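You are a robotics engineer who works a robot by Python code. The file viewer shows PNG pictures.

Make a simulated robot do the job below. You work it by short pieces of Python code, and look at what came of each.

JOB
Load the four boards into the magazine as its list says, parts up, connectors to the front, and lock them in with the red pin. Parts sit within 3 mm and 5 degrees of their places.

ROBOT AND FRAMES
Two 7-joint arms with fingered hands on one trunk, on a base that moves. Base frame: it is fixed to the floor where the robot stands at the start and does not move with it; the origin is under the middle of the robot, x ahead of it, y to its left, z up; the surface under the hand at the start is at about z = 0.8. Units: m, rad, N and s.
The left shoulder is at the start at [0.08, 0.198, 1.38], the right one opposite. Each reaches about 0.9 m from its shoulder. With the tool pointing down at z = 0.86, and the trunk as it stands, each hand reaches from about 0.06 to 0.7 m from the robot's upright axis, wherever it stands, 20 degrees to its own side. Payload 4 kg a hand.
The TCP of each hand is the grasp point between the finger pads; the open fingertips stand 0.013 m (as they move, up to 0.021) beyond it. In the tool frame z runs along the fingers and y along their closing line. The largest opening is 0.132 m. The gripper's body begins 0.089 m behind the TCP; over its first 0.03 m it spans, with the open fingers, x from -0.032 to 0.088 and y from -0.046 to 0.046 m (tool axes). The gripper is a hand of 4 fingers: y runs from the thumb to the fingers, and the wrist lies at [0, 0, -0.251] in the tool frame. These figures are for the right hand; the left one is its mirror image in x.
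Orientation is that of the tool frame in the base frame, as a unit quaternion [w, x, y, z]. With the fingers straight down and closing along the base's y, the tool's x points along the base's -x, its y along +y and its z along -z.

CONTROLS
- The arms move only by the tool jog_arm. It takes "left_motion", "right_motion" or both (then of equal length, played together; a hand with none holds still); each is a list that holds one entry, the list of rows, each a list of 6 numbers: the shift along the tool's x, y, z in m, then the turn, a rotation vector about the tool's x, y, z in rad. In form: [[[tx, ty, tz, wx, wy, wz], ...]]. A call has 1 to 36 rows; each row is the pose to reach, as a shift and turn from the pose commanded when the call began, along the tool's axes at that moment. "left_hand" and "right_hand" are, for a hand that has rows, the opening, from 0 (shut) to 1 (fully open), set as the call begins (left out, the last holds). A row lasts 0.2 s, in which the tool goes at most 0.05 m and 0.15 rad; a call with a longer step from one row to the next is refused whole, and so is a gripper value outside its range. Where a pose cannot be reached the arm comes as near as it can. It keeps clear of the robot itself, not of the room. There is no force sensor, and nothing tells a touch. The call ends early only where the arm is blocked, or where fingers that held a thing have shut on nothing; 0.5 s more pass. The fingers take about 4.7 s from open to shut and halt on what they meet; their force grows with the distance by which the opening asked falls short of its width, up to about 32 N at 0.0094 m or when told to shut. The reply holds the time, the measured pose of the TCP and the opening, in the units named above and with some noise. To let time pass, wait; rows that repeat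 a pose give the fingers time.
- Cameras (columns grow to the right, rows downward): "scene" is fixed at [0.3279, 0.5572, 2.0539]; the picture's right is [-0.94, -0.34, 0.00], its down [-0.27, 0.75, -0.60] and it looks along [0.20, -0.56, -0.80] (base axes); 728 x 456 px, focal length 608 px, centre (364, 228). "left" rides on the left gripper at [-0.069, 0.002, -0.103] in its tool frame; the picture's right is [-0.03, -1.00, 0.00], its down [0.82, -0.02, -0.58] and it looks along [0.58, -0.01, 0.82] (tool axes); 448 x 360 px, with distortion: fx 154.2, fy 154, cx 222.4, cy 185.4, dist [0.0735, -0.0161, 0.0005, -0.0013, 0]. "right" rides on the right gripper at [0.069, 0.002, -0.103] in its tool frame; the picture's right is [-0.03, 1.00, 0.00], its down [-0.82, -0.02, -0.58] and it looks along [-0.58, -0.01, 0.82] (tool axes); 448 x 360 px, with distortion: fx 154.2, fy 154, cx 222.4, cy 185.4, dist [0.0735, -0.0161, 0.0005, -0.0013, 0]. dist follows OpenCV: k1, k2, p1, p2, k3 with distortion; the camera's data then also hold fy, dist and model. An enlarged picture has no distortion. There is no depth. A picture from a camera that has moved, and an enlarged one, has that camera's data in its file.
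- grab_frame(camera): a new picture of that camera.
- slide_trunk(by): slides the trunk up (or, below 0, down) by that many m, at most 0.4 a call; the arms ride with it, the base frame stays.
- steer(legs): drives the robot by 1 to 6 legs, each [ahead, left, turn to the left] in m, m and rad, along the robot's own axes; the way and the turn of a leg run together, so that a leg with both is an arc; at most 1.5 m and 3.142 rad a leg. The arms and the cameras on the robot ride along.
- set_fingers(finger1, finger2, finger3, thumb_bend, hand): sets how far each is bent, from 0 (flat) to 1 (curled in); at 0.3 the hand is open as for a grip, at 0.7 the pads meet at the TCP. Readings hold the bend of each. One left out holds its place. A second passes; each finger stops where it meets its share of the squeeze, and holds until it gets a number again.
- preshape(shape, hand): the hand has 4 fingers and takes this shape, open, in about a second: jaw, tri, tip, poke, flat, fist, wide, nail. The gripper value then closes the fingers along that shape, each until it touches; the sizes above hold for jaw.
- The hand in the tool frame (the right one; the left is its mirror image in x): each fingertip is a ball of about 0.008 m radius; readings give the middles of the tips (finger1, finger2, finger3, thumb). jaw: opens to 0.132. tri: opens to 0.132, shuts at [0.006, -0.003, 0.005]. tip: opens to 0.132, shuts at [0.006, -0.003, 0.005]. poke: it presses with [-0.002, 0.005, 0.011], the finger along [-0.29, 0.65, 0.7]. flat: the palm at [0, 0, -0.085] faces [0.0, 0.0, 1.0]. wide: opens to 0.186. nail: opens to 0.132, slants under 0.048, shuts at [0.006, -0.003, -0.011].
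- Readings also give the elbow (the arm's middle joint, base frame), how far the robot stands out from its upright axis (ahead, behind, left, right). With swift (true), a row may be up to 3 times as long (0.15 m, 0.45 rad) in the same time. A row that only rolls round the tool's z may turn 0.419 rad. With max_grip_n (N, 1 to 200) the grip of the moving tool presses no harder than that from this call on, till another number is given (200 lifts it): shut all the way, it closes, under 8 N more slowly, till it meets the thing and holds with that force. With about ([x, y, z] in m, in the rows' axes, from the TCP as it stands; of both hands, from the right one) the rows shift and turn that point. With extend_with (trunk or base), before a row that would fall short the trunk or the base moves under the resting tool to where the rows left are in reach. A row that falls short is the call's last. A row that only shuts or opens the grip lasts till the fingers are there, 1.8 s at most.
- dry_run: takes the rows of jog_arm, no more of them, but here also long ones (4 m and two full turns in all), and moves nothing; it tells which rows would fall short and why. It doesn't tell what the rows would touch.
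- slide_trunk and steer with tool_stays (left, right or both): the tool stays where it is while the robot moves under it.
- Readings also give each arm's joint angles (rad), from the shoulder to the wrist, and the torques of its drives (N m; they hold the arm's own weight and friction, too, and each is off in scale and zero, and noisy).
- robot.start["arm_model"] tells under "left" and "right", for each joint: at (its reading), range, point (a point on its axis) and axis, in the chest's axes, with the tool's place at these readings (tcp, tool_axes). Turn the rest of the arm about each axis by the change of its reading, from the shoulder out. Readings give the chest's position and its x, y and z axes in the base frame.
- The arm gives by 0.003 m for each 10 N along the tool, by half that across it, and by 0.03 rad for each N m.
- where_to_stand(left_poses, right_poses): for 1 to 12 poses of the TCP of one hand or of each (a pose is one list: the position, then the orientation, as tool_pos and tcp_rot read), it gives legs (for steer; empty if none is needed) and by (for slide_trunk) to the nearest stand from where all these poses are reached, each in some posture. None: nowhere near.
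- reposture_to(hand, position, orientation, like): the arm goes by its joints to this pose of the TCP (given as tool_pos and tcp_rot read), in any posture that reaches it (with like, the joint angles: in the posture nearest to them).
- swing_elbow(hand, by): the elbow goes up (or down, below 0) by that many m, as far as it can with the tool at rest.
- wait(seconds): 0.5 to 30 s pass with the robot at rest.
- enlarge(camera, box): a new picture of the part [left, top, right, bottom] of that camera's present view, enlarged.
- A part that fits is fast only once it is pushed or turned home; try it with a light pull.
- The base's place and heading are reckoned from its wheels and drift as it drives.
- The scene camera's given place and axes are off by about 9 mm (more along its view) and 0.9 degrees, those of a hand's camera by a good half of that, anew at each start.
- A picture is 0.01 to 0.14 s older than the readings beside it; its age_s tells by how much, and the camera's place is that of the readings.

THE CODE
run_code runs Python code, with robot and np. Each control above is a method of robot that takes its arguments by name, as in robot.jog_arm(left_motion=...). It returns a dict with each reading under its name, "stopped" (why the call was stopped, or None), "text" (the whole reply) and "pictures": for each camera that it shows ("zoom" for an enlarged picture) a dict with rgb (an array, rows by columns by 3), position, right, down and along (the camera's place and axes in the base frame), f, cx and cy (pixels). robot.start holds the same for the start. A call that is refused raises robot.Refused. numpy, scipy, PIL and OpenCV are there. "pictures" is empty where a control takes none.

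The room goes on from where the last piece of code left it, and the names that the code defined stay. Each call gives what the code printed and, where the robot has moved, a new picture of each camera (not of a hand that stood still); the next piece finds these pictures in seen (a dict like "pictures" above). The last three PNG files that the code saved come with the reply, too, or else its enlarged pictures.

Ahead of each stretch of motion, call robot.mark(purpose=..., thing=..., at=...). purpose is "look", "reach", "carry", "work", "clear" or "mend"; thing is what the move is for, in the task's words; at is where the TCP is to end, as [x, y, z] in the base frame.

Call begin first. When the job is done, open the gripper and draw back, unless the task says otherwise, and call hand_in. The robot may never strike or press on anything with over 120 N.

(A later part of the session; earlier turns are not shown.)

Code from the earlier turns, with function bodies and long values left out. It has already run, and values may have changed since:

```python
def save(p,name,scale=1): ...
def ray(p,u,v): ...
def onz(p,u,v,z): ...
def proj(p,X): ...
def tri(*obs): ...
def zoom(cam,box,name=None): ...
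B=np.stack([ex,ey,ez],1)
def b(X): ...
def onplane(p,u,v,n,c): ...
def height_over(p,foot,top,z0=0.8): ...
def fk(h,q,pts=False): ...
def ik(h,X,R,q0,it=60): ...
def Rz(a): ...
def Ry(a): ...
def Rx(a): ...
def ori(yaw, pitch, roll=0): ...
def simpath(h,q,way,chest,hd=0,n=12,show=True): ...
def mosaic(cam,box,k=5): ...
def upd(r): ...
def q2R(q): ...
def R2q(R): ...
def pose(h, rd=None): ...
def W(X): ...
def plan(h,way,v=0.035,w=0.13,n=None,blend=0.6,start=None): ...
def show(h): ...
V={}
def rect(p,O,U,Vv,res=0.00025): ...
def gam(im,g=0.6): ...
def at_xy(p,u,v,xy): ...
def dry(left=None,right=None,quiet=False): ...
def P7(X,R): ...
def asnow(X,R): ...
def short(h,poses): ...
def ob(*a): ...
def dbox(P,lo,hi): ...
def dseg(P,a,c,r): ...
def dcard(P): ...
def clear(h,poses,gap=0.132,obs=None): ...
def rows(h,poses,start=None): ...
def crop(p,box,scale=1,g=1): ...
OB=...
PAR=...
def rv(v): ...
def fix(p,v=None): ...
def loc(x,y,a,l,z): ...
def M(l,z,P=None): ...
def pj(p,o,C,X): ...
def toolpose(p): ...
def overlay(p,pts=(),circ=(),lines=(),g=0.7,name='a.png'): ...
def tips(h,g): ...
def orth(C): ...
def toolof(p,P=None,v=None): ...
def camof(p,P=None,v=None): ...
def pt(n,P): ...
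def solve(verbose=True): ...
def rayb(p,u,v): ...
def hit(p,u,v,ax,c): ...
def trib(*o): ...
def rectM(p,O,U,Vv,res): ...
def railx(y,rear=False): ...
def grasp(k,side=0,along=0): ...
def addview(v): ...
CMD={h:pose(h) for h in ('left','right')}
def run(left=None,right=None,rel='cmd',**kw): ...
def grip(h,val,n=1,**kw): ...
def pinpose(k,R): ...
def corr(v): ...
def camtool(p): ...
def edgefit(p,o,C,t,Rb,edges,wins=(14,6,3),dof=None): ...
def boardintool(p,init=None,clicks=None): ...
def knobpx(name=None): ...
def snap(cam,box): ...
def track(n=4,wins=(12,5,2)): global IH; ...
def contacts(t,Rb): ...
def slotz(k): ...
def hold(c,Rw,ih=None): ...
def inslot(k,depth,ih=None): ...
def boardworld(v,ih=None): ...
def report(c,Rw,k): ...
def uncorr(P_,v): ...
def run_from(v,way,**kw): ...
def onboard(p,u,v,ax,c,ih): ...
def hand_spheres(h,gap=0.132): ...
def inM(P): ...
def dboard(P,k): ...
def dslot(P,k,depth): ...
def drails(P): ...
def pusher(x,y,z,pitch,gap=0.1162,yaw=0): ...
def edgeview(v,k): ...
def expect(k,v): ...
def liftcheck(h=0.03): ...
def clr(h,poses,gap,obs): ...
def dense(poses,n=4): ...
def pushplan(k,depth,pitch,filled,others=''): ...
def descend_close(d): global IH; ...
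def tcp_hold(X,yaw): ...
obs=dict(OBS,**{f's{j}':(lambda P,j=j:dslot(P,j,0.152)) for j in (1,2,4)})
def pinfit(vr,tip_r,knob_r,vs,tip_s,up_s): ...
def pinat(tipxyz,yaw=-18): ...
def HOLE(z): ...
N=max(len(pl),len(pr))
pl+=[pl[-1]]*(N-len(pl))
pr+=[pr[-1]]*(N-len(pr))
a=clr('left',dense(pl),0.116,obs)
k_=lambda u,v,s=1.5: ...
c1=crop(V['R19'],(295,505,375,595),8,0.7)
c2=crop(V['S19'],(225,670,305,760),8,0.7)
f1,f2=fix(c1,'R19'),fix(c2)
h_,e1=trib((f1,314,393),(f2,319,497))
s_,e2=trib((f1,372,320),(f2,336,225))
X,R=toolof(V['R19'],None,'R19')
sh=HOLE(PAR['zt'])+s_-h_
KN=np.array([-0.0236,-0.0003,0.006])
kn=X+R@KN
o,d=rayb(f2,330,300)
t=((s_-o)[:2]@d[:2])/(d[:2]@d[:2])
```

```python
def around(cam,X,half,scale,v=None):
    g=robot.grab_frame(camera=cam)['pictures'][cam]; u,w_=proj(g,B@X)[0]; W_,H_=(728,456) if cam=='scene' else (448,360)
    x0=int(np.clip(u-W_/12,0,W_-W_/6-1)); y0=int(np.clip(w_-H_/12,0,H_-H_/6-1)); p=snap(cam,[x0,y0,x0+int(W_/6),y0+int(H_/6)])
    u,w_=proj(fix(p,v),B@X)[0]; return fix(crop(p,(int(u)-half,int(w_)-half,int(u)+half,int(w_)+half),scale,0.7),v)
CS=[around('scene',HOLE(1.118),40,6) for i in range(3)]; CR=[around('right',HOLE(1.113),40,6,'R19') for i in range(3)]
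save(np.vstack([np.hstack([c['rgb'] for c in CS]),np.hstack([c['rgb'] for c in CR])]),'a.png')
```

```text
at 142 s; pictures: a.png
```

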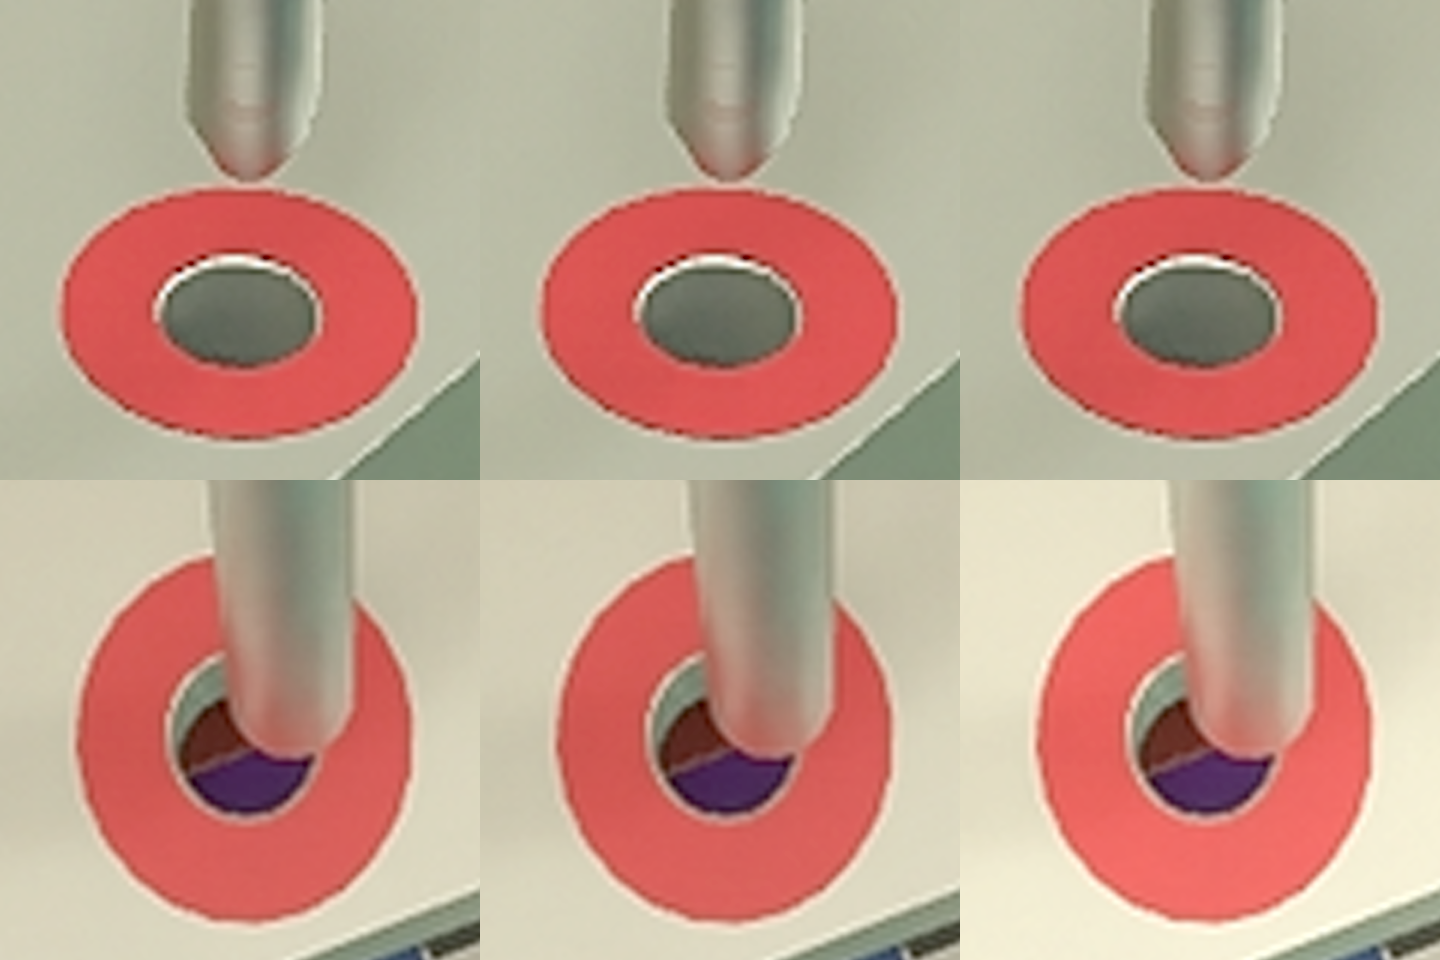

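```python
print([c['age_s'] for c in CS+CR])
r=upd(robot.wait(seconds=0.5)); show('right')
CS2=[around('scene',HOLE(1.118),40,6) for i in range(2)]; CR2=[around('right',HOLE(1.113),40,6,'R19') for i in range(2)]; print([c['age_s'] for c in CS2+CR2])
save(np.vstack([np.hstack([c['rgb'] for c in CS[:1]+CS2]),np.hstack([c['rgb'] for c in CR[:1]+CR2])]),'a.png')
```

```text
[0.103, 0.103, 0.103, 0.027, 0.027, 0.027]
right tcp [ 0.7048 -0.1574  1.4288] z [ 0.9043 -0.2924 -0.311 ] y [-0.3094 -0.9509 -0.0056] gap 0.0464 q [-0.63, 0.4, 1.232, 0.934, 1.962, 1.716, -1.731] elbow [ 0.29 -0.16  1.27]
[0.082, 0.082, 0.039, 0.039]
at 142 s; pictures: scene, a.png
```

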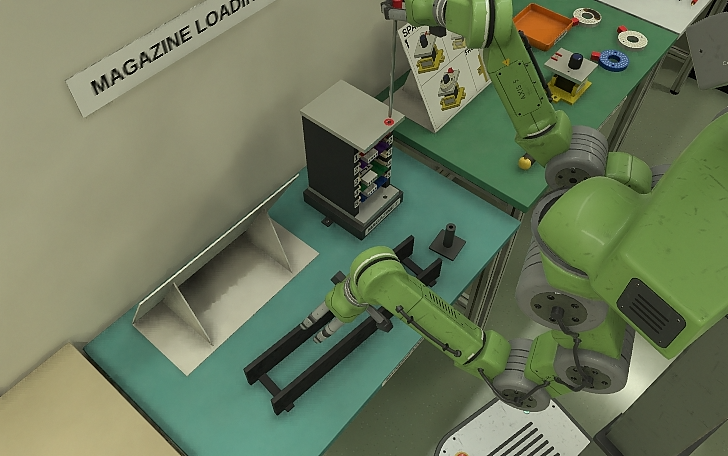

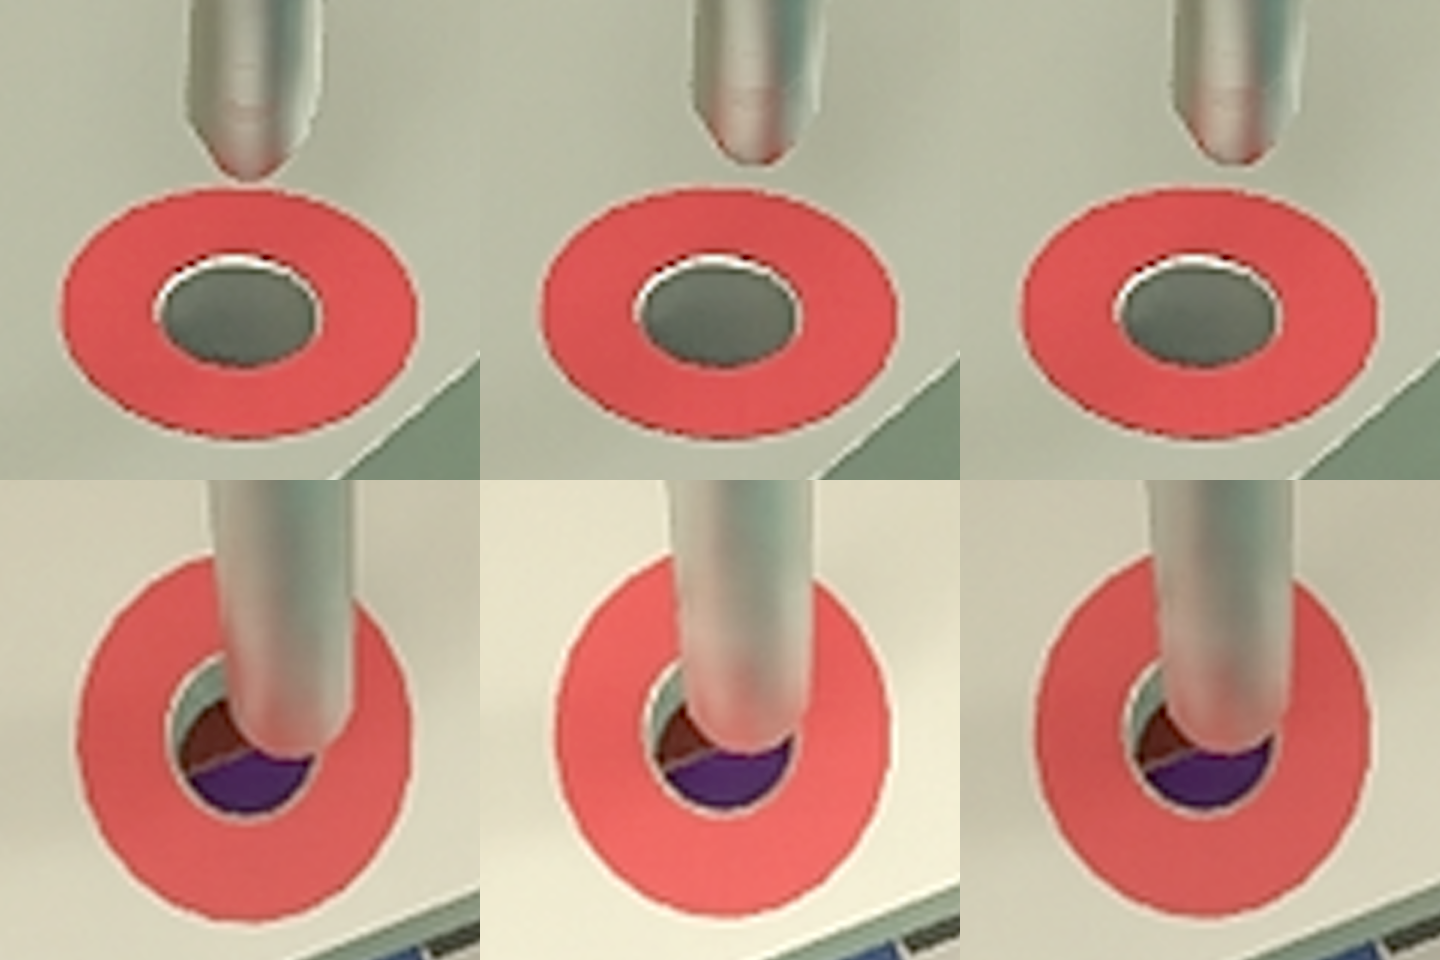

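```python
h_,e1=trib((CR2[0],243,253),(CS2[0],240,312)); s_,e2=trib((CR2[0],267,208),(CS2[0],278,95)); off=s_-h_; print(e1,e2,off)
assert max(e2)<0.0005 and np.linalg.norm(off[:2])<0.003
X,R=CMD['right']; d=np.array([-off[0],-off[1],0])
r=run(right=plan('right',[(X+d+[0,0,-0.003],R,0.003),(X+d+[0,0,-0.017],R,0.004),(X+d+[0,0,-0.036],R,0.008)],start=CMD['right'],blend=0.3)); knobpx()
save(np.hstack([around('scene',HOLE(1.115),60,5)['rgb'],around('right',HOLE(1.111),60,5)['rgb']]),'a.png')
V['R20']=mosaic('right',[170,170,275,295],6); save(gam(V['R20']['rgb'],0.7),'b.png',1.5)
```

```text
[0.0001, 0.0001] [0.0001, 0.0001] [-0.001  -0.0015  0.0173]
t 144.2 stopped: None
right tcp [ 0.7063 -0.1565  1.3923] z [ 0.9048 -0.2914 -0.3106] y [-0.308  -0.9514 -0.0045] gap 0.0464 q [-0.632, 0.304, 1.211, 1.0, 1.976, 1.663, -1.676] elbow [ 0.28 -0.16  1.25]
   meas-cmd [-0.0014 -0.0019  0.0009] [ 0.0016 -0.0033  0.0011] tips [ 0.031   0.0048  0.0153  0.0053 -0.0153  0.0049 -0.0314  0.0051] tq [0.14, 15.05, 12.28, 5.28, -0.57, -1.31, 0.12]
knob box [  155   130   159   202 24473] [233.9 225.3]
at 144 s; pictures: scene, right, a.png, b.png
```

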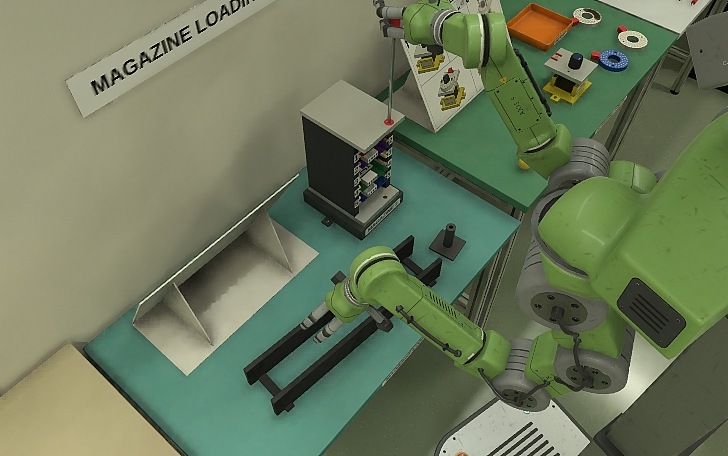

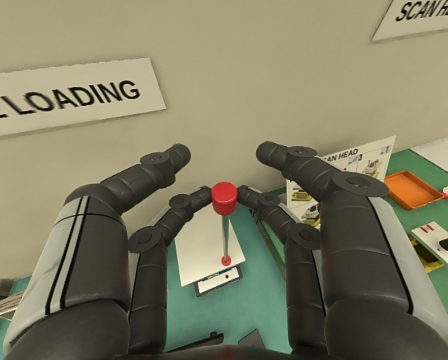

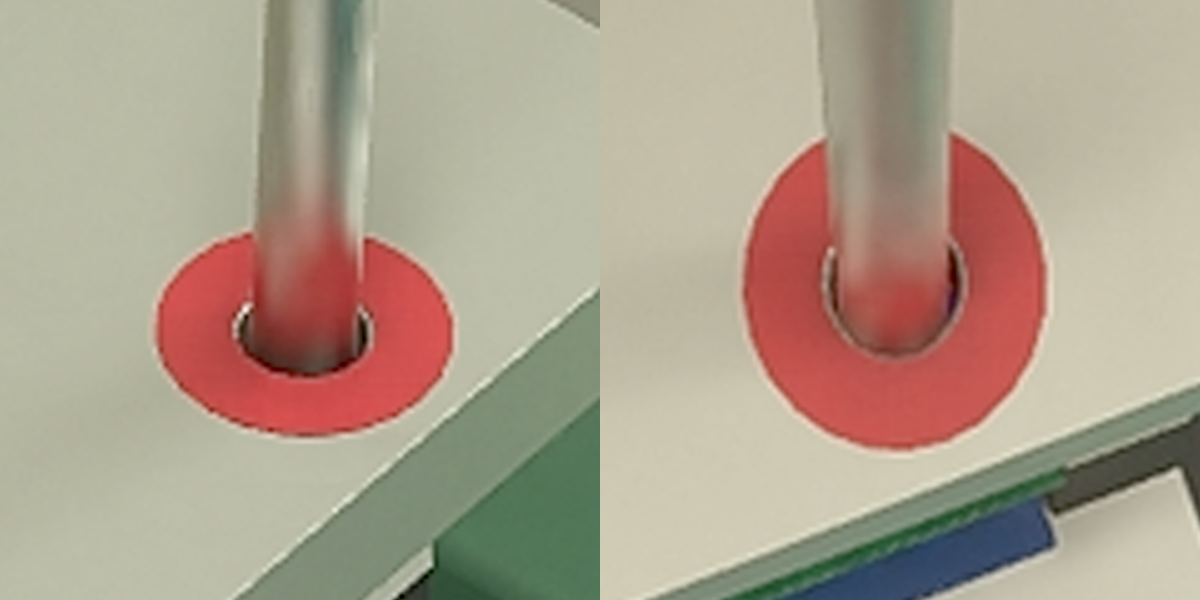

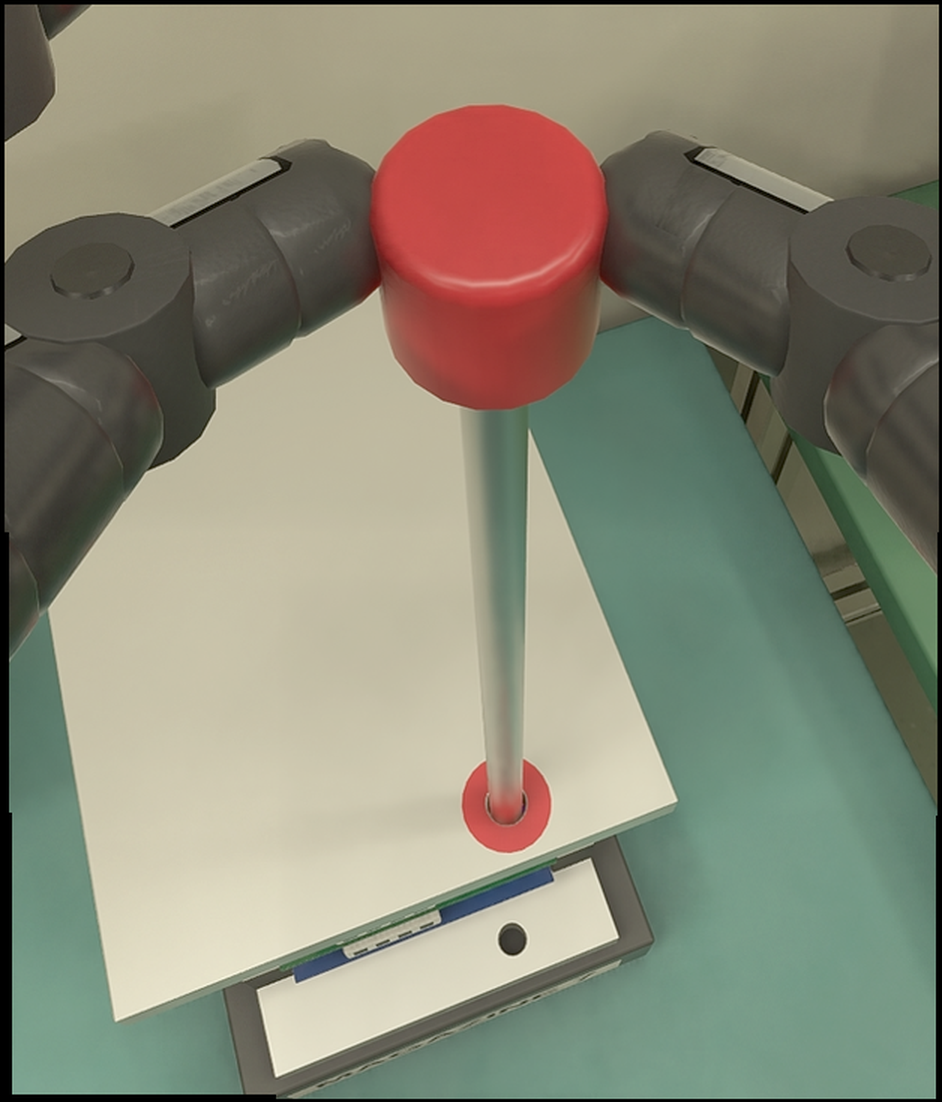

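```python
X,R=CMD['right']; R2_=rv([-0.002,0,0])@R
r=run(right=plan('right',[(X+[0,0.0006,-0.128],R2_,0.014)],start=CMD['right'],blend=0.6)); knobpx()
def pinviews(tag):
    V['S'+tag]=mosaic('scene',[335,60,455,215],6); V['R'+tag]=mosaic('right',[185,175,260,300],6); V['L'+tag]=mosaic('left',[0,130,75,360],6)
    for c,nm in (('S','a.png'),('R','b.png'),('L','c.png')):
        p=V[c+tag]; h,w=p['rgb'].shape[:2]; q=fix(crop(p,(0,0,w,h),1.5)); overlay(q,lines=[(HOLE(PAR['zb']),HOLE(1.2))],name=nm)
pinviews('21')
```

```text
t 147.1 stopped: None
right tcp [ 0.7057 -0.1549  1.2646] z [ 0.9037 -0.2954 -0.3098] y [-0.3125 -0.9499 -0.0056] gap 0.0464 q [-0.632, 0.056, 1.068, 1.159, 2.026, 1.433, -1.433] elbow [ 0.24 -0.17  1.17]
   meas-cmd [-0.002  -0.0009  0.0012] [ 0.0044 -0.0045 -0.0036] tips [ 0.031   0.0048  0.0153  0.0053 -0.0153  0.0049 -0.0314  0.0051] tq [0.06, 13.98, 13.73, 5.73, -0.65, -1.29, 0.06]
knob box [  155   130   159   202 23881] [234.7 224.2]
at 147 s; pictures: scene, right, a.png, b.png, c.png
```

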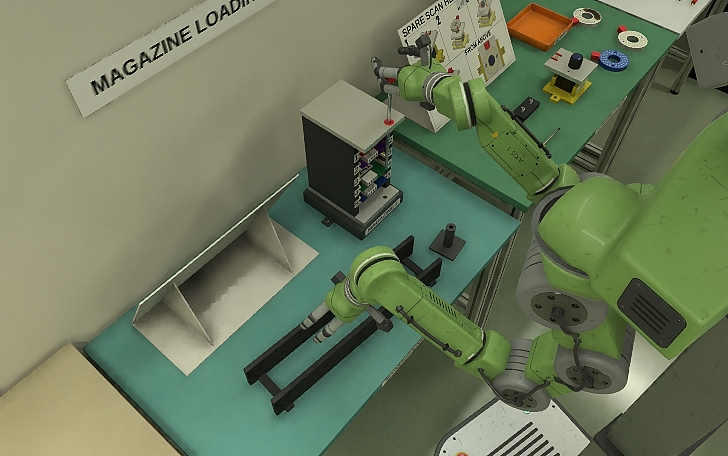

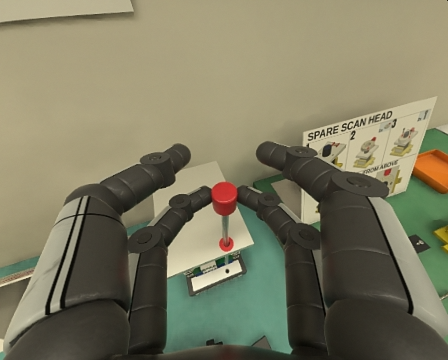

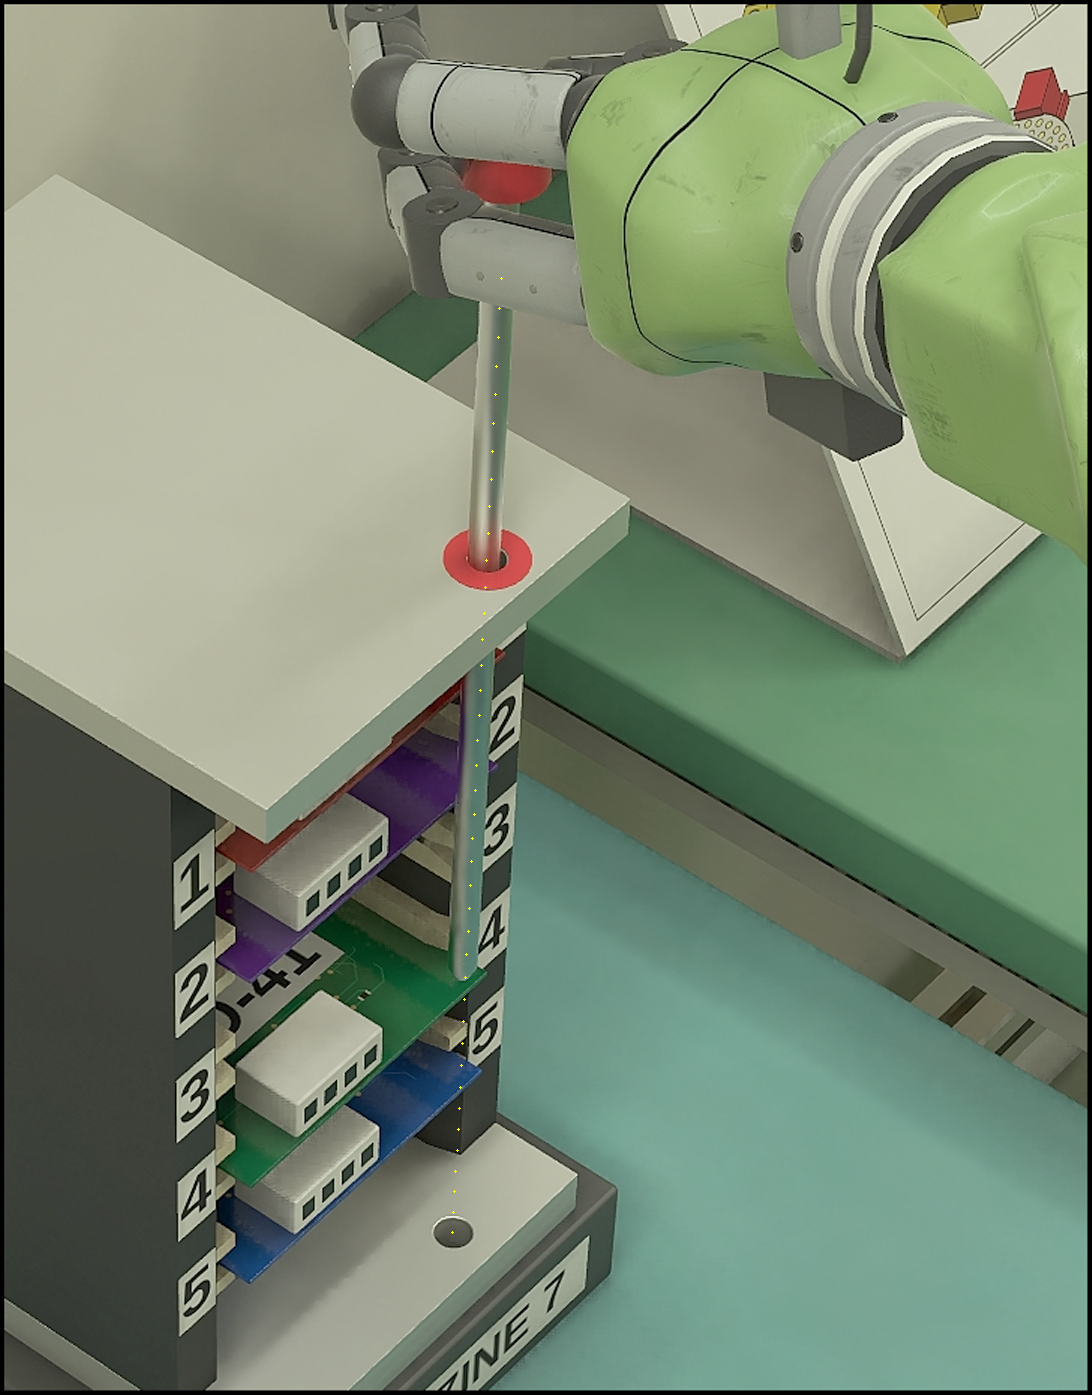

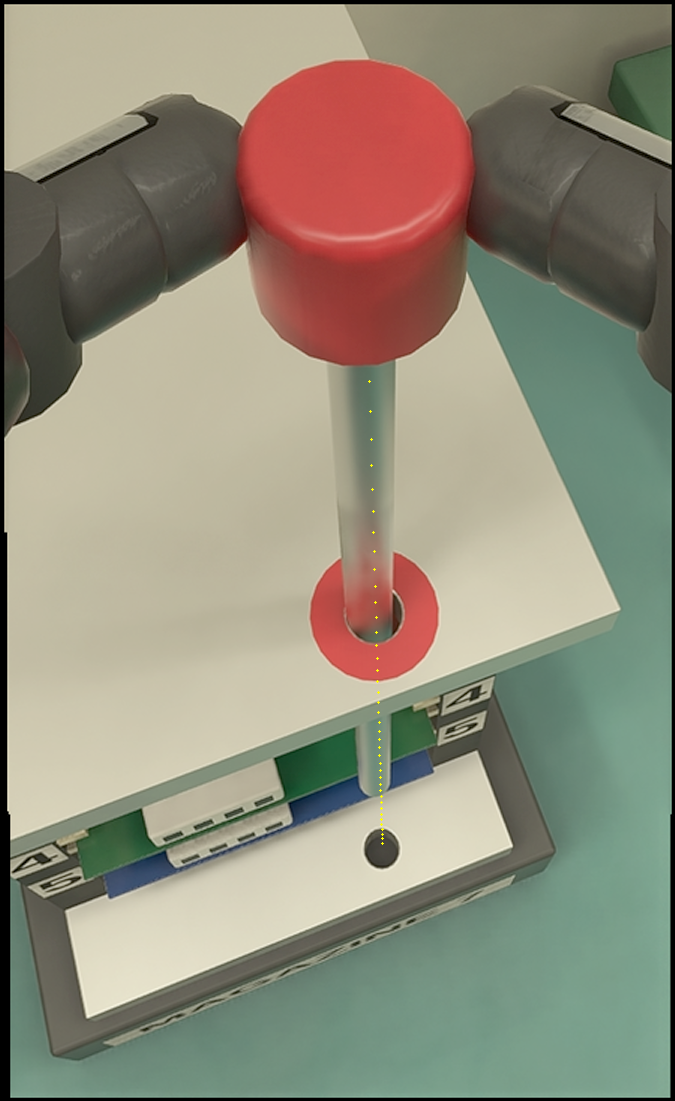

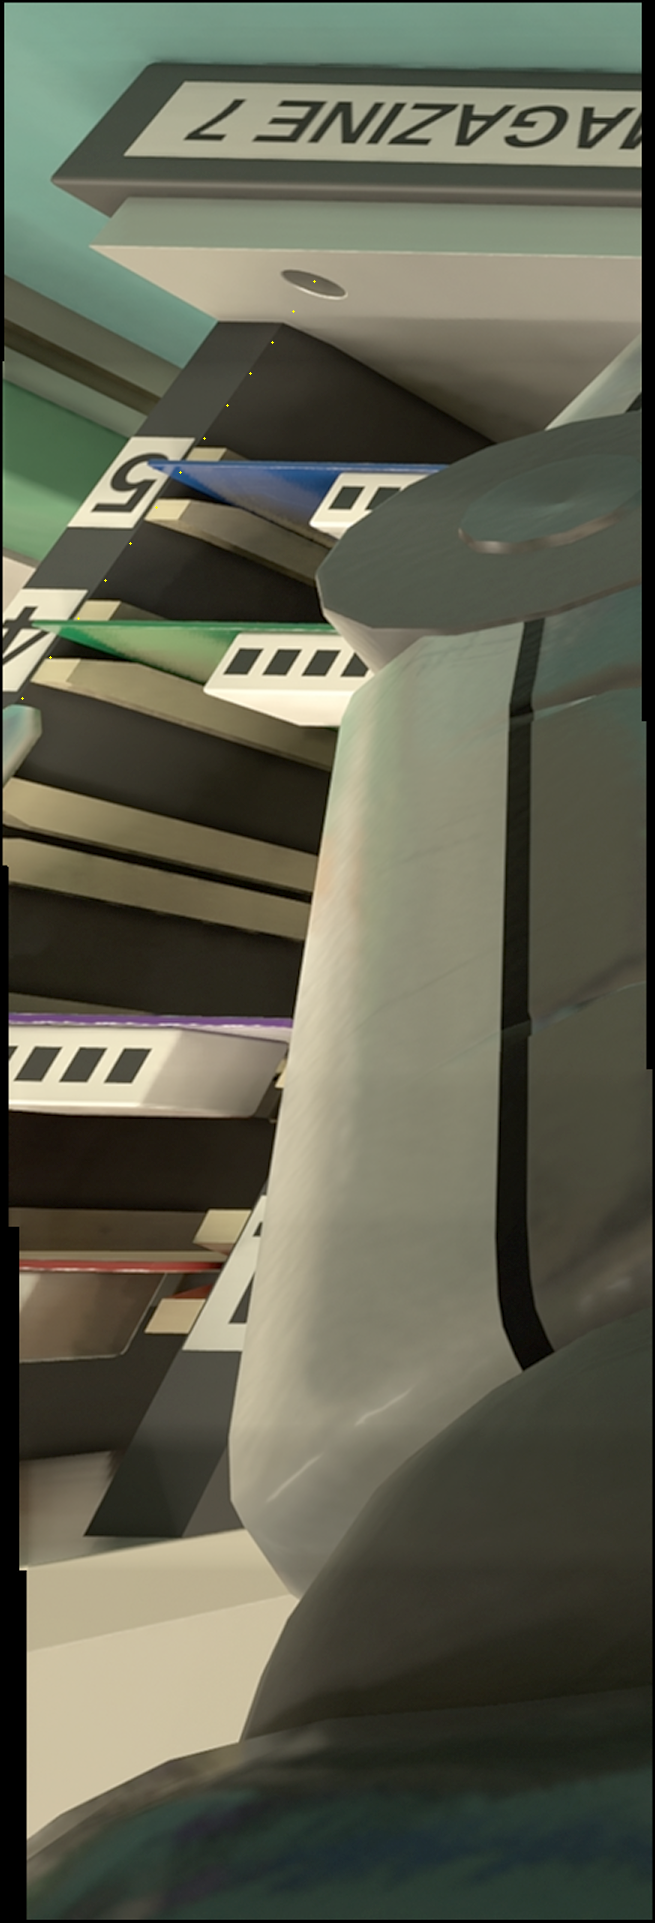

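```python
X,R=CMD['right']
r=run(right=plan('right',[(X+[-0.0002,-0.001,-0.012],R,0.010),(X+[-0.0002,-0.0011,-0.092],R,0.012)],start=CMD['right'],blend=0.6)); knobpx()
def pinviews(tag):
    V['S'+tag]=mosaic('scene',[340,90,460,215],6); V['R'+tag]=mosaic('right',[185,175,260,300],6); V['L'+tag]=mosaic('left',[0,130,75,190],6)
    for c,nm in (('S','a.png'),('R','b.png'),('L','c.png')):
        p=V[c+tag]; h,w=p['rgb'].shape[:2]; q=fix(crop(p,(0,0,w,h),1.5)); overlay(q,lines=[(HOLE(PAR['zb']),HOLE(1.15))],name=nm)
pinviews('22')
```

```text
t 149.7 stopped: None
right tcp [ 0.7064 -0.1568  1.1712] z [ 0.9051 -0.2926 -0.3085] y [-0.3096 -0.9509 -0.0066] gap 0.0464 q [-0.63, -0.038, 0.925, 1.192, 2.032, 1.244, -1.218] elbow [ 0.21 -0.19  1.13]
   meas-cmd [-0.0011 -0.0017 -0.0002] [ 0.0049 -0.0061 -0.0006] tips [ 0.031   0.0048  0.0153  0.0053 -0.0153  0.0049 -0.0314  0.0051] tq [-0.03, 13.19, 13.76, 6.14, -0.8, -1.31, 0.09]
knob box [  155   130   159   228 27140] [234.1 238.3]
at 150 s; pictures: scene, right, a.png, b.png, c.png
```

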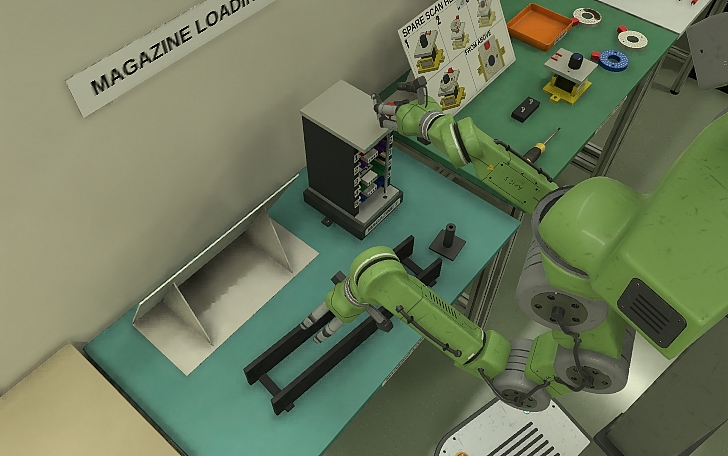

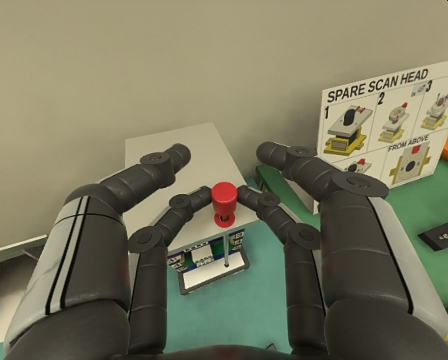

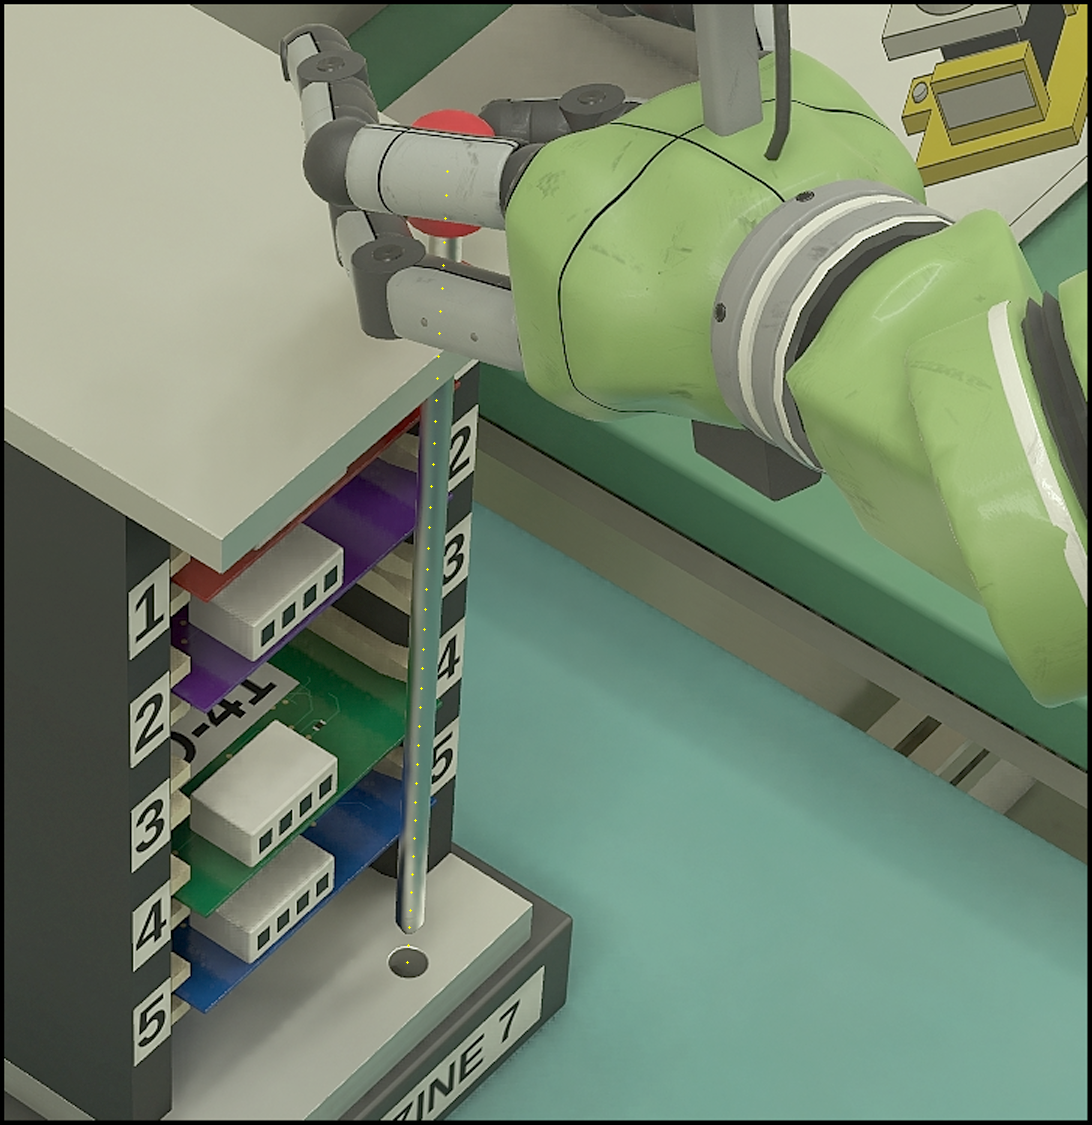

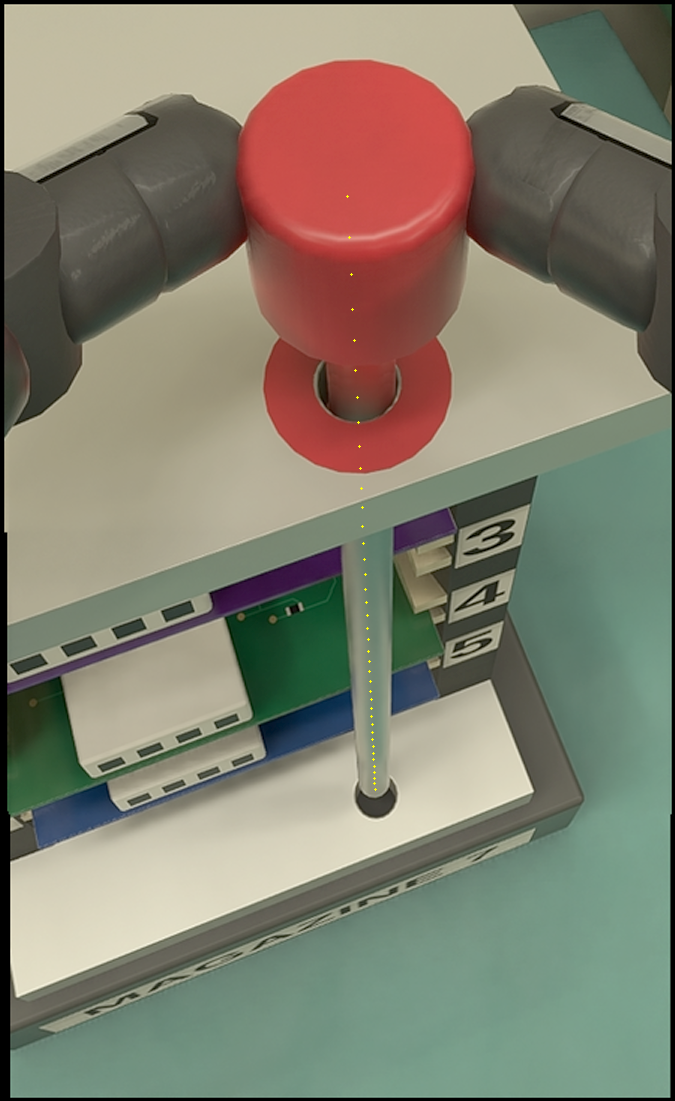

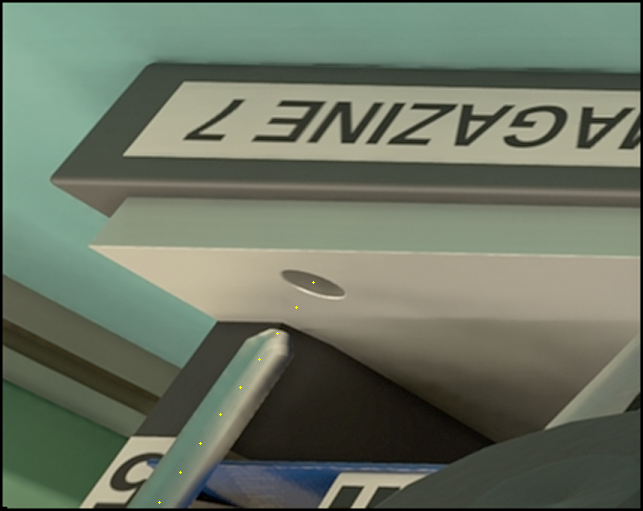

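```python
X,R=CMD['right']; Xe=X+[0,0.0002,-0.025]
robot.mark(purpose='work',thing='red pin',at=W(Xe))
r=run(right=plan('right',[(Xe,R,0.005)],start=CMD['right'],blend=0.4)); knobpx()
pinviews('23'); X,R=pose('right'); print('knob centre',X+R@KN)
```

```text
t 151.3 stopped: None
right tcp [ 0.7076 -0.1571  1.1481] z [ 0.9051 -0.2926 -0.3085] y [-0.3096 -0.9509 -0.0066] gap 0.0464 q [-0.628, -0.049, 0.885, 1.189, 2.025, 1.194, -1.155] elbow [ 0.21 -0.19  1.12]
   meas-cmd [ 0.0002 -0.0021  0.0017] [ 0.0049 -0.0061 -0.0006] tips [ 0.031   0.0048  0.0153  0.0053 -0.0153  0.0049 -0.0314  0.0051] tq [-0.1, 12.95, 13.21, 6.68, -0.84, -1.25, 0.11]
knob box [  154   130   159   213 23817] [233.2 225.6]
knob centre [ 0.7063 -0.1562  1.1238]
at 151 s; pictures: scene, right, a.png, b.png, c.png
```

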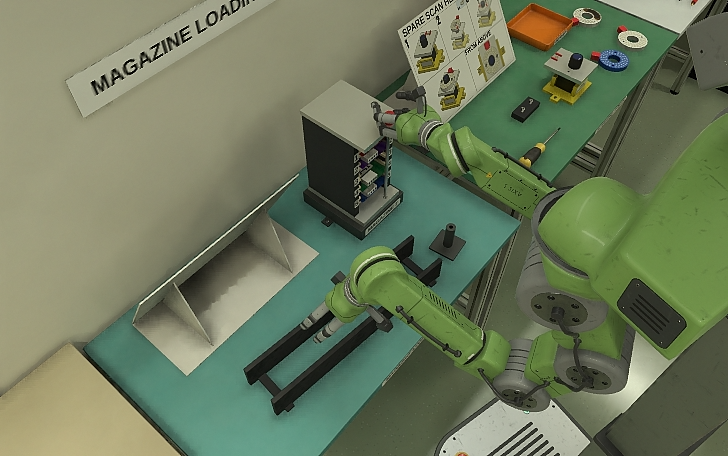

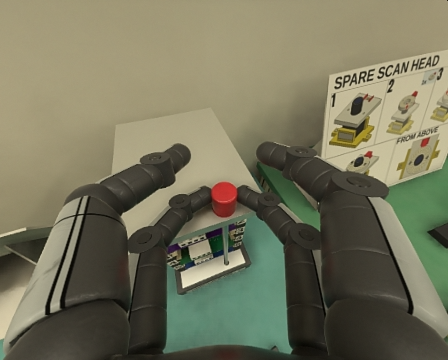

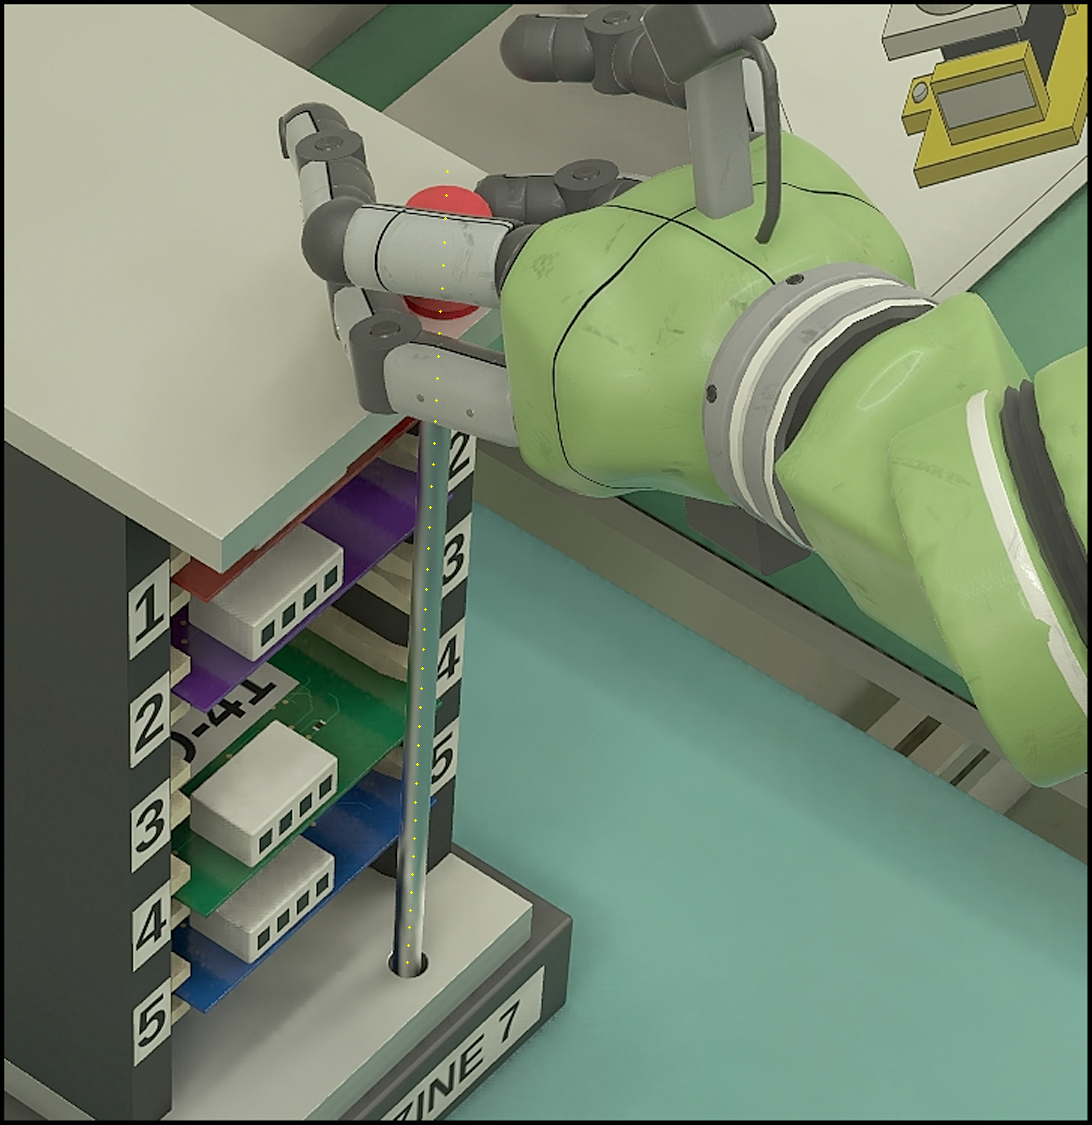

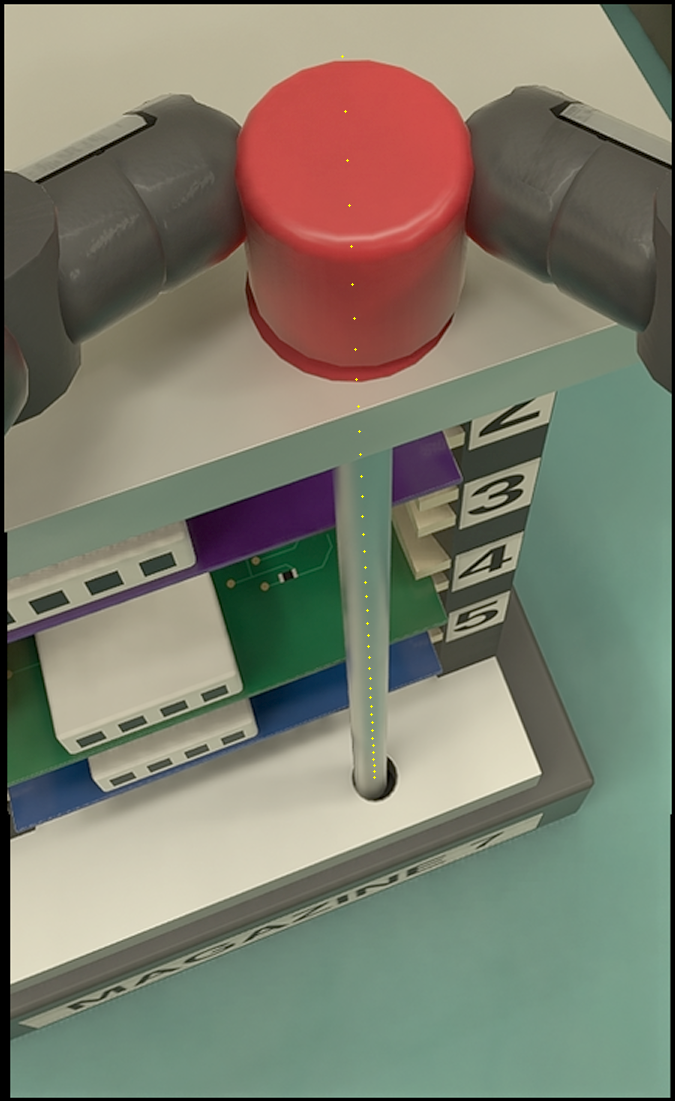

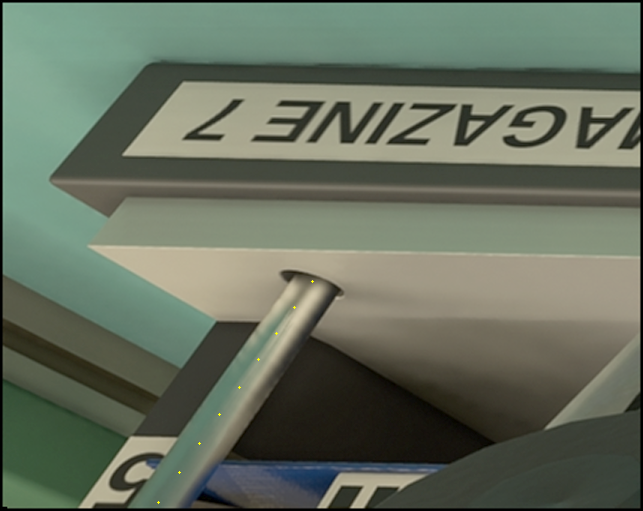

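```python
X,R=CMD['right']
r=run(right=[(X+[-0.0003,0.0002,-0.0015],R),(X+[-0.0006,0.0004,-0.0032],R)]); knobpx()
V['R24']=mosaic('right',[185,175,260,300],6); V['S24']=mosaic('scene',[340,90,460,215],6)
save(np.hstack([crop(V[v],(100,20,380,320),2.5,0.7)['rgb'] for v in ('R23','R24')]),'a.png')
save(np.hstack([crop(V[v],(230,100,370,250),5,0.7)['rgb'] for v in ('S23','S24')]),'b.png')
```

```text
t 152.0 stopped: None
right tcp [ 0.7059 -0.1562  1.1467] z [ 0.9054 -0.2911 -0.3092] y [-0.3076 -0.9515 -0.0051] gap 0.0464 q [-0.63, -0.052, 0.881, 1.19, 2.023, 1.19, -1.15] elbow [ 0.21 -0.19  1.12]
   meas-cmd [-0.0009 -0.0017  0.0035] [ 0.0037 -0.005   0.0015] tips [ 0.031   0.0048  0.0153  0.0053 -0.0153  0.0049 -0.0314  0.0051] tq [0.05, 11.89, 12.69, 6.14, -0.59, -0.86, 0.11]
knob box [  154   129   159   204 23305] [233.5 221.4]
at 152 s; pictures: scene, a.png, b.png
```

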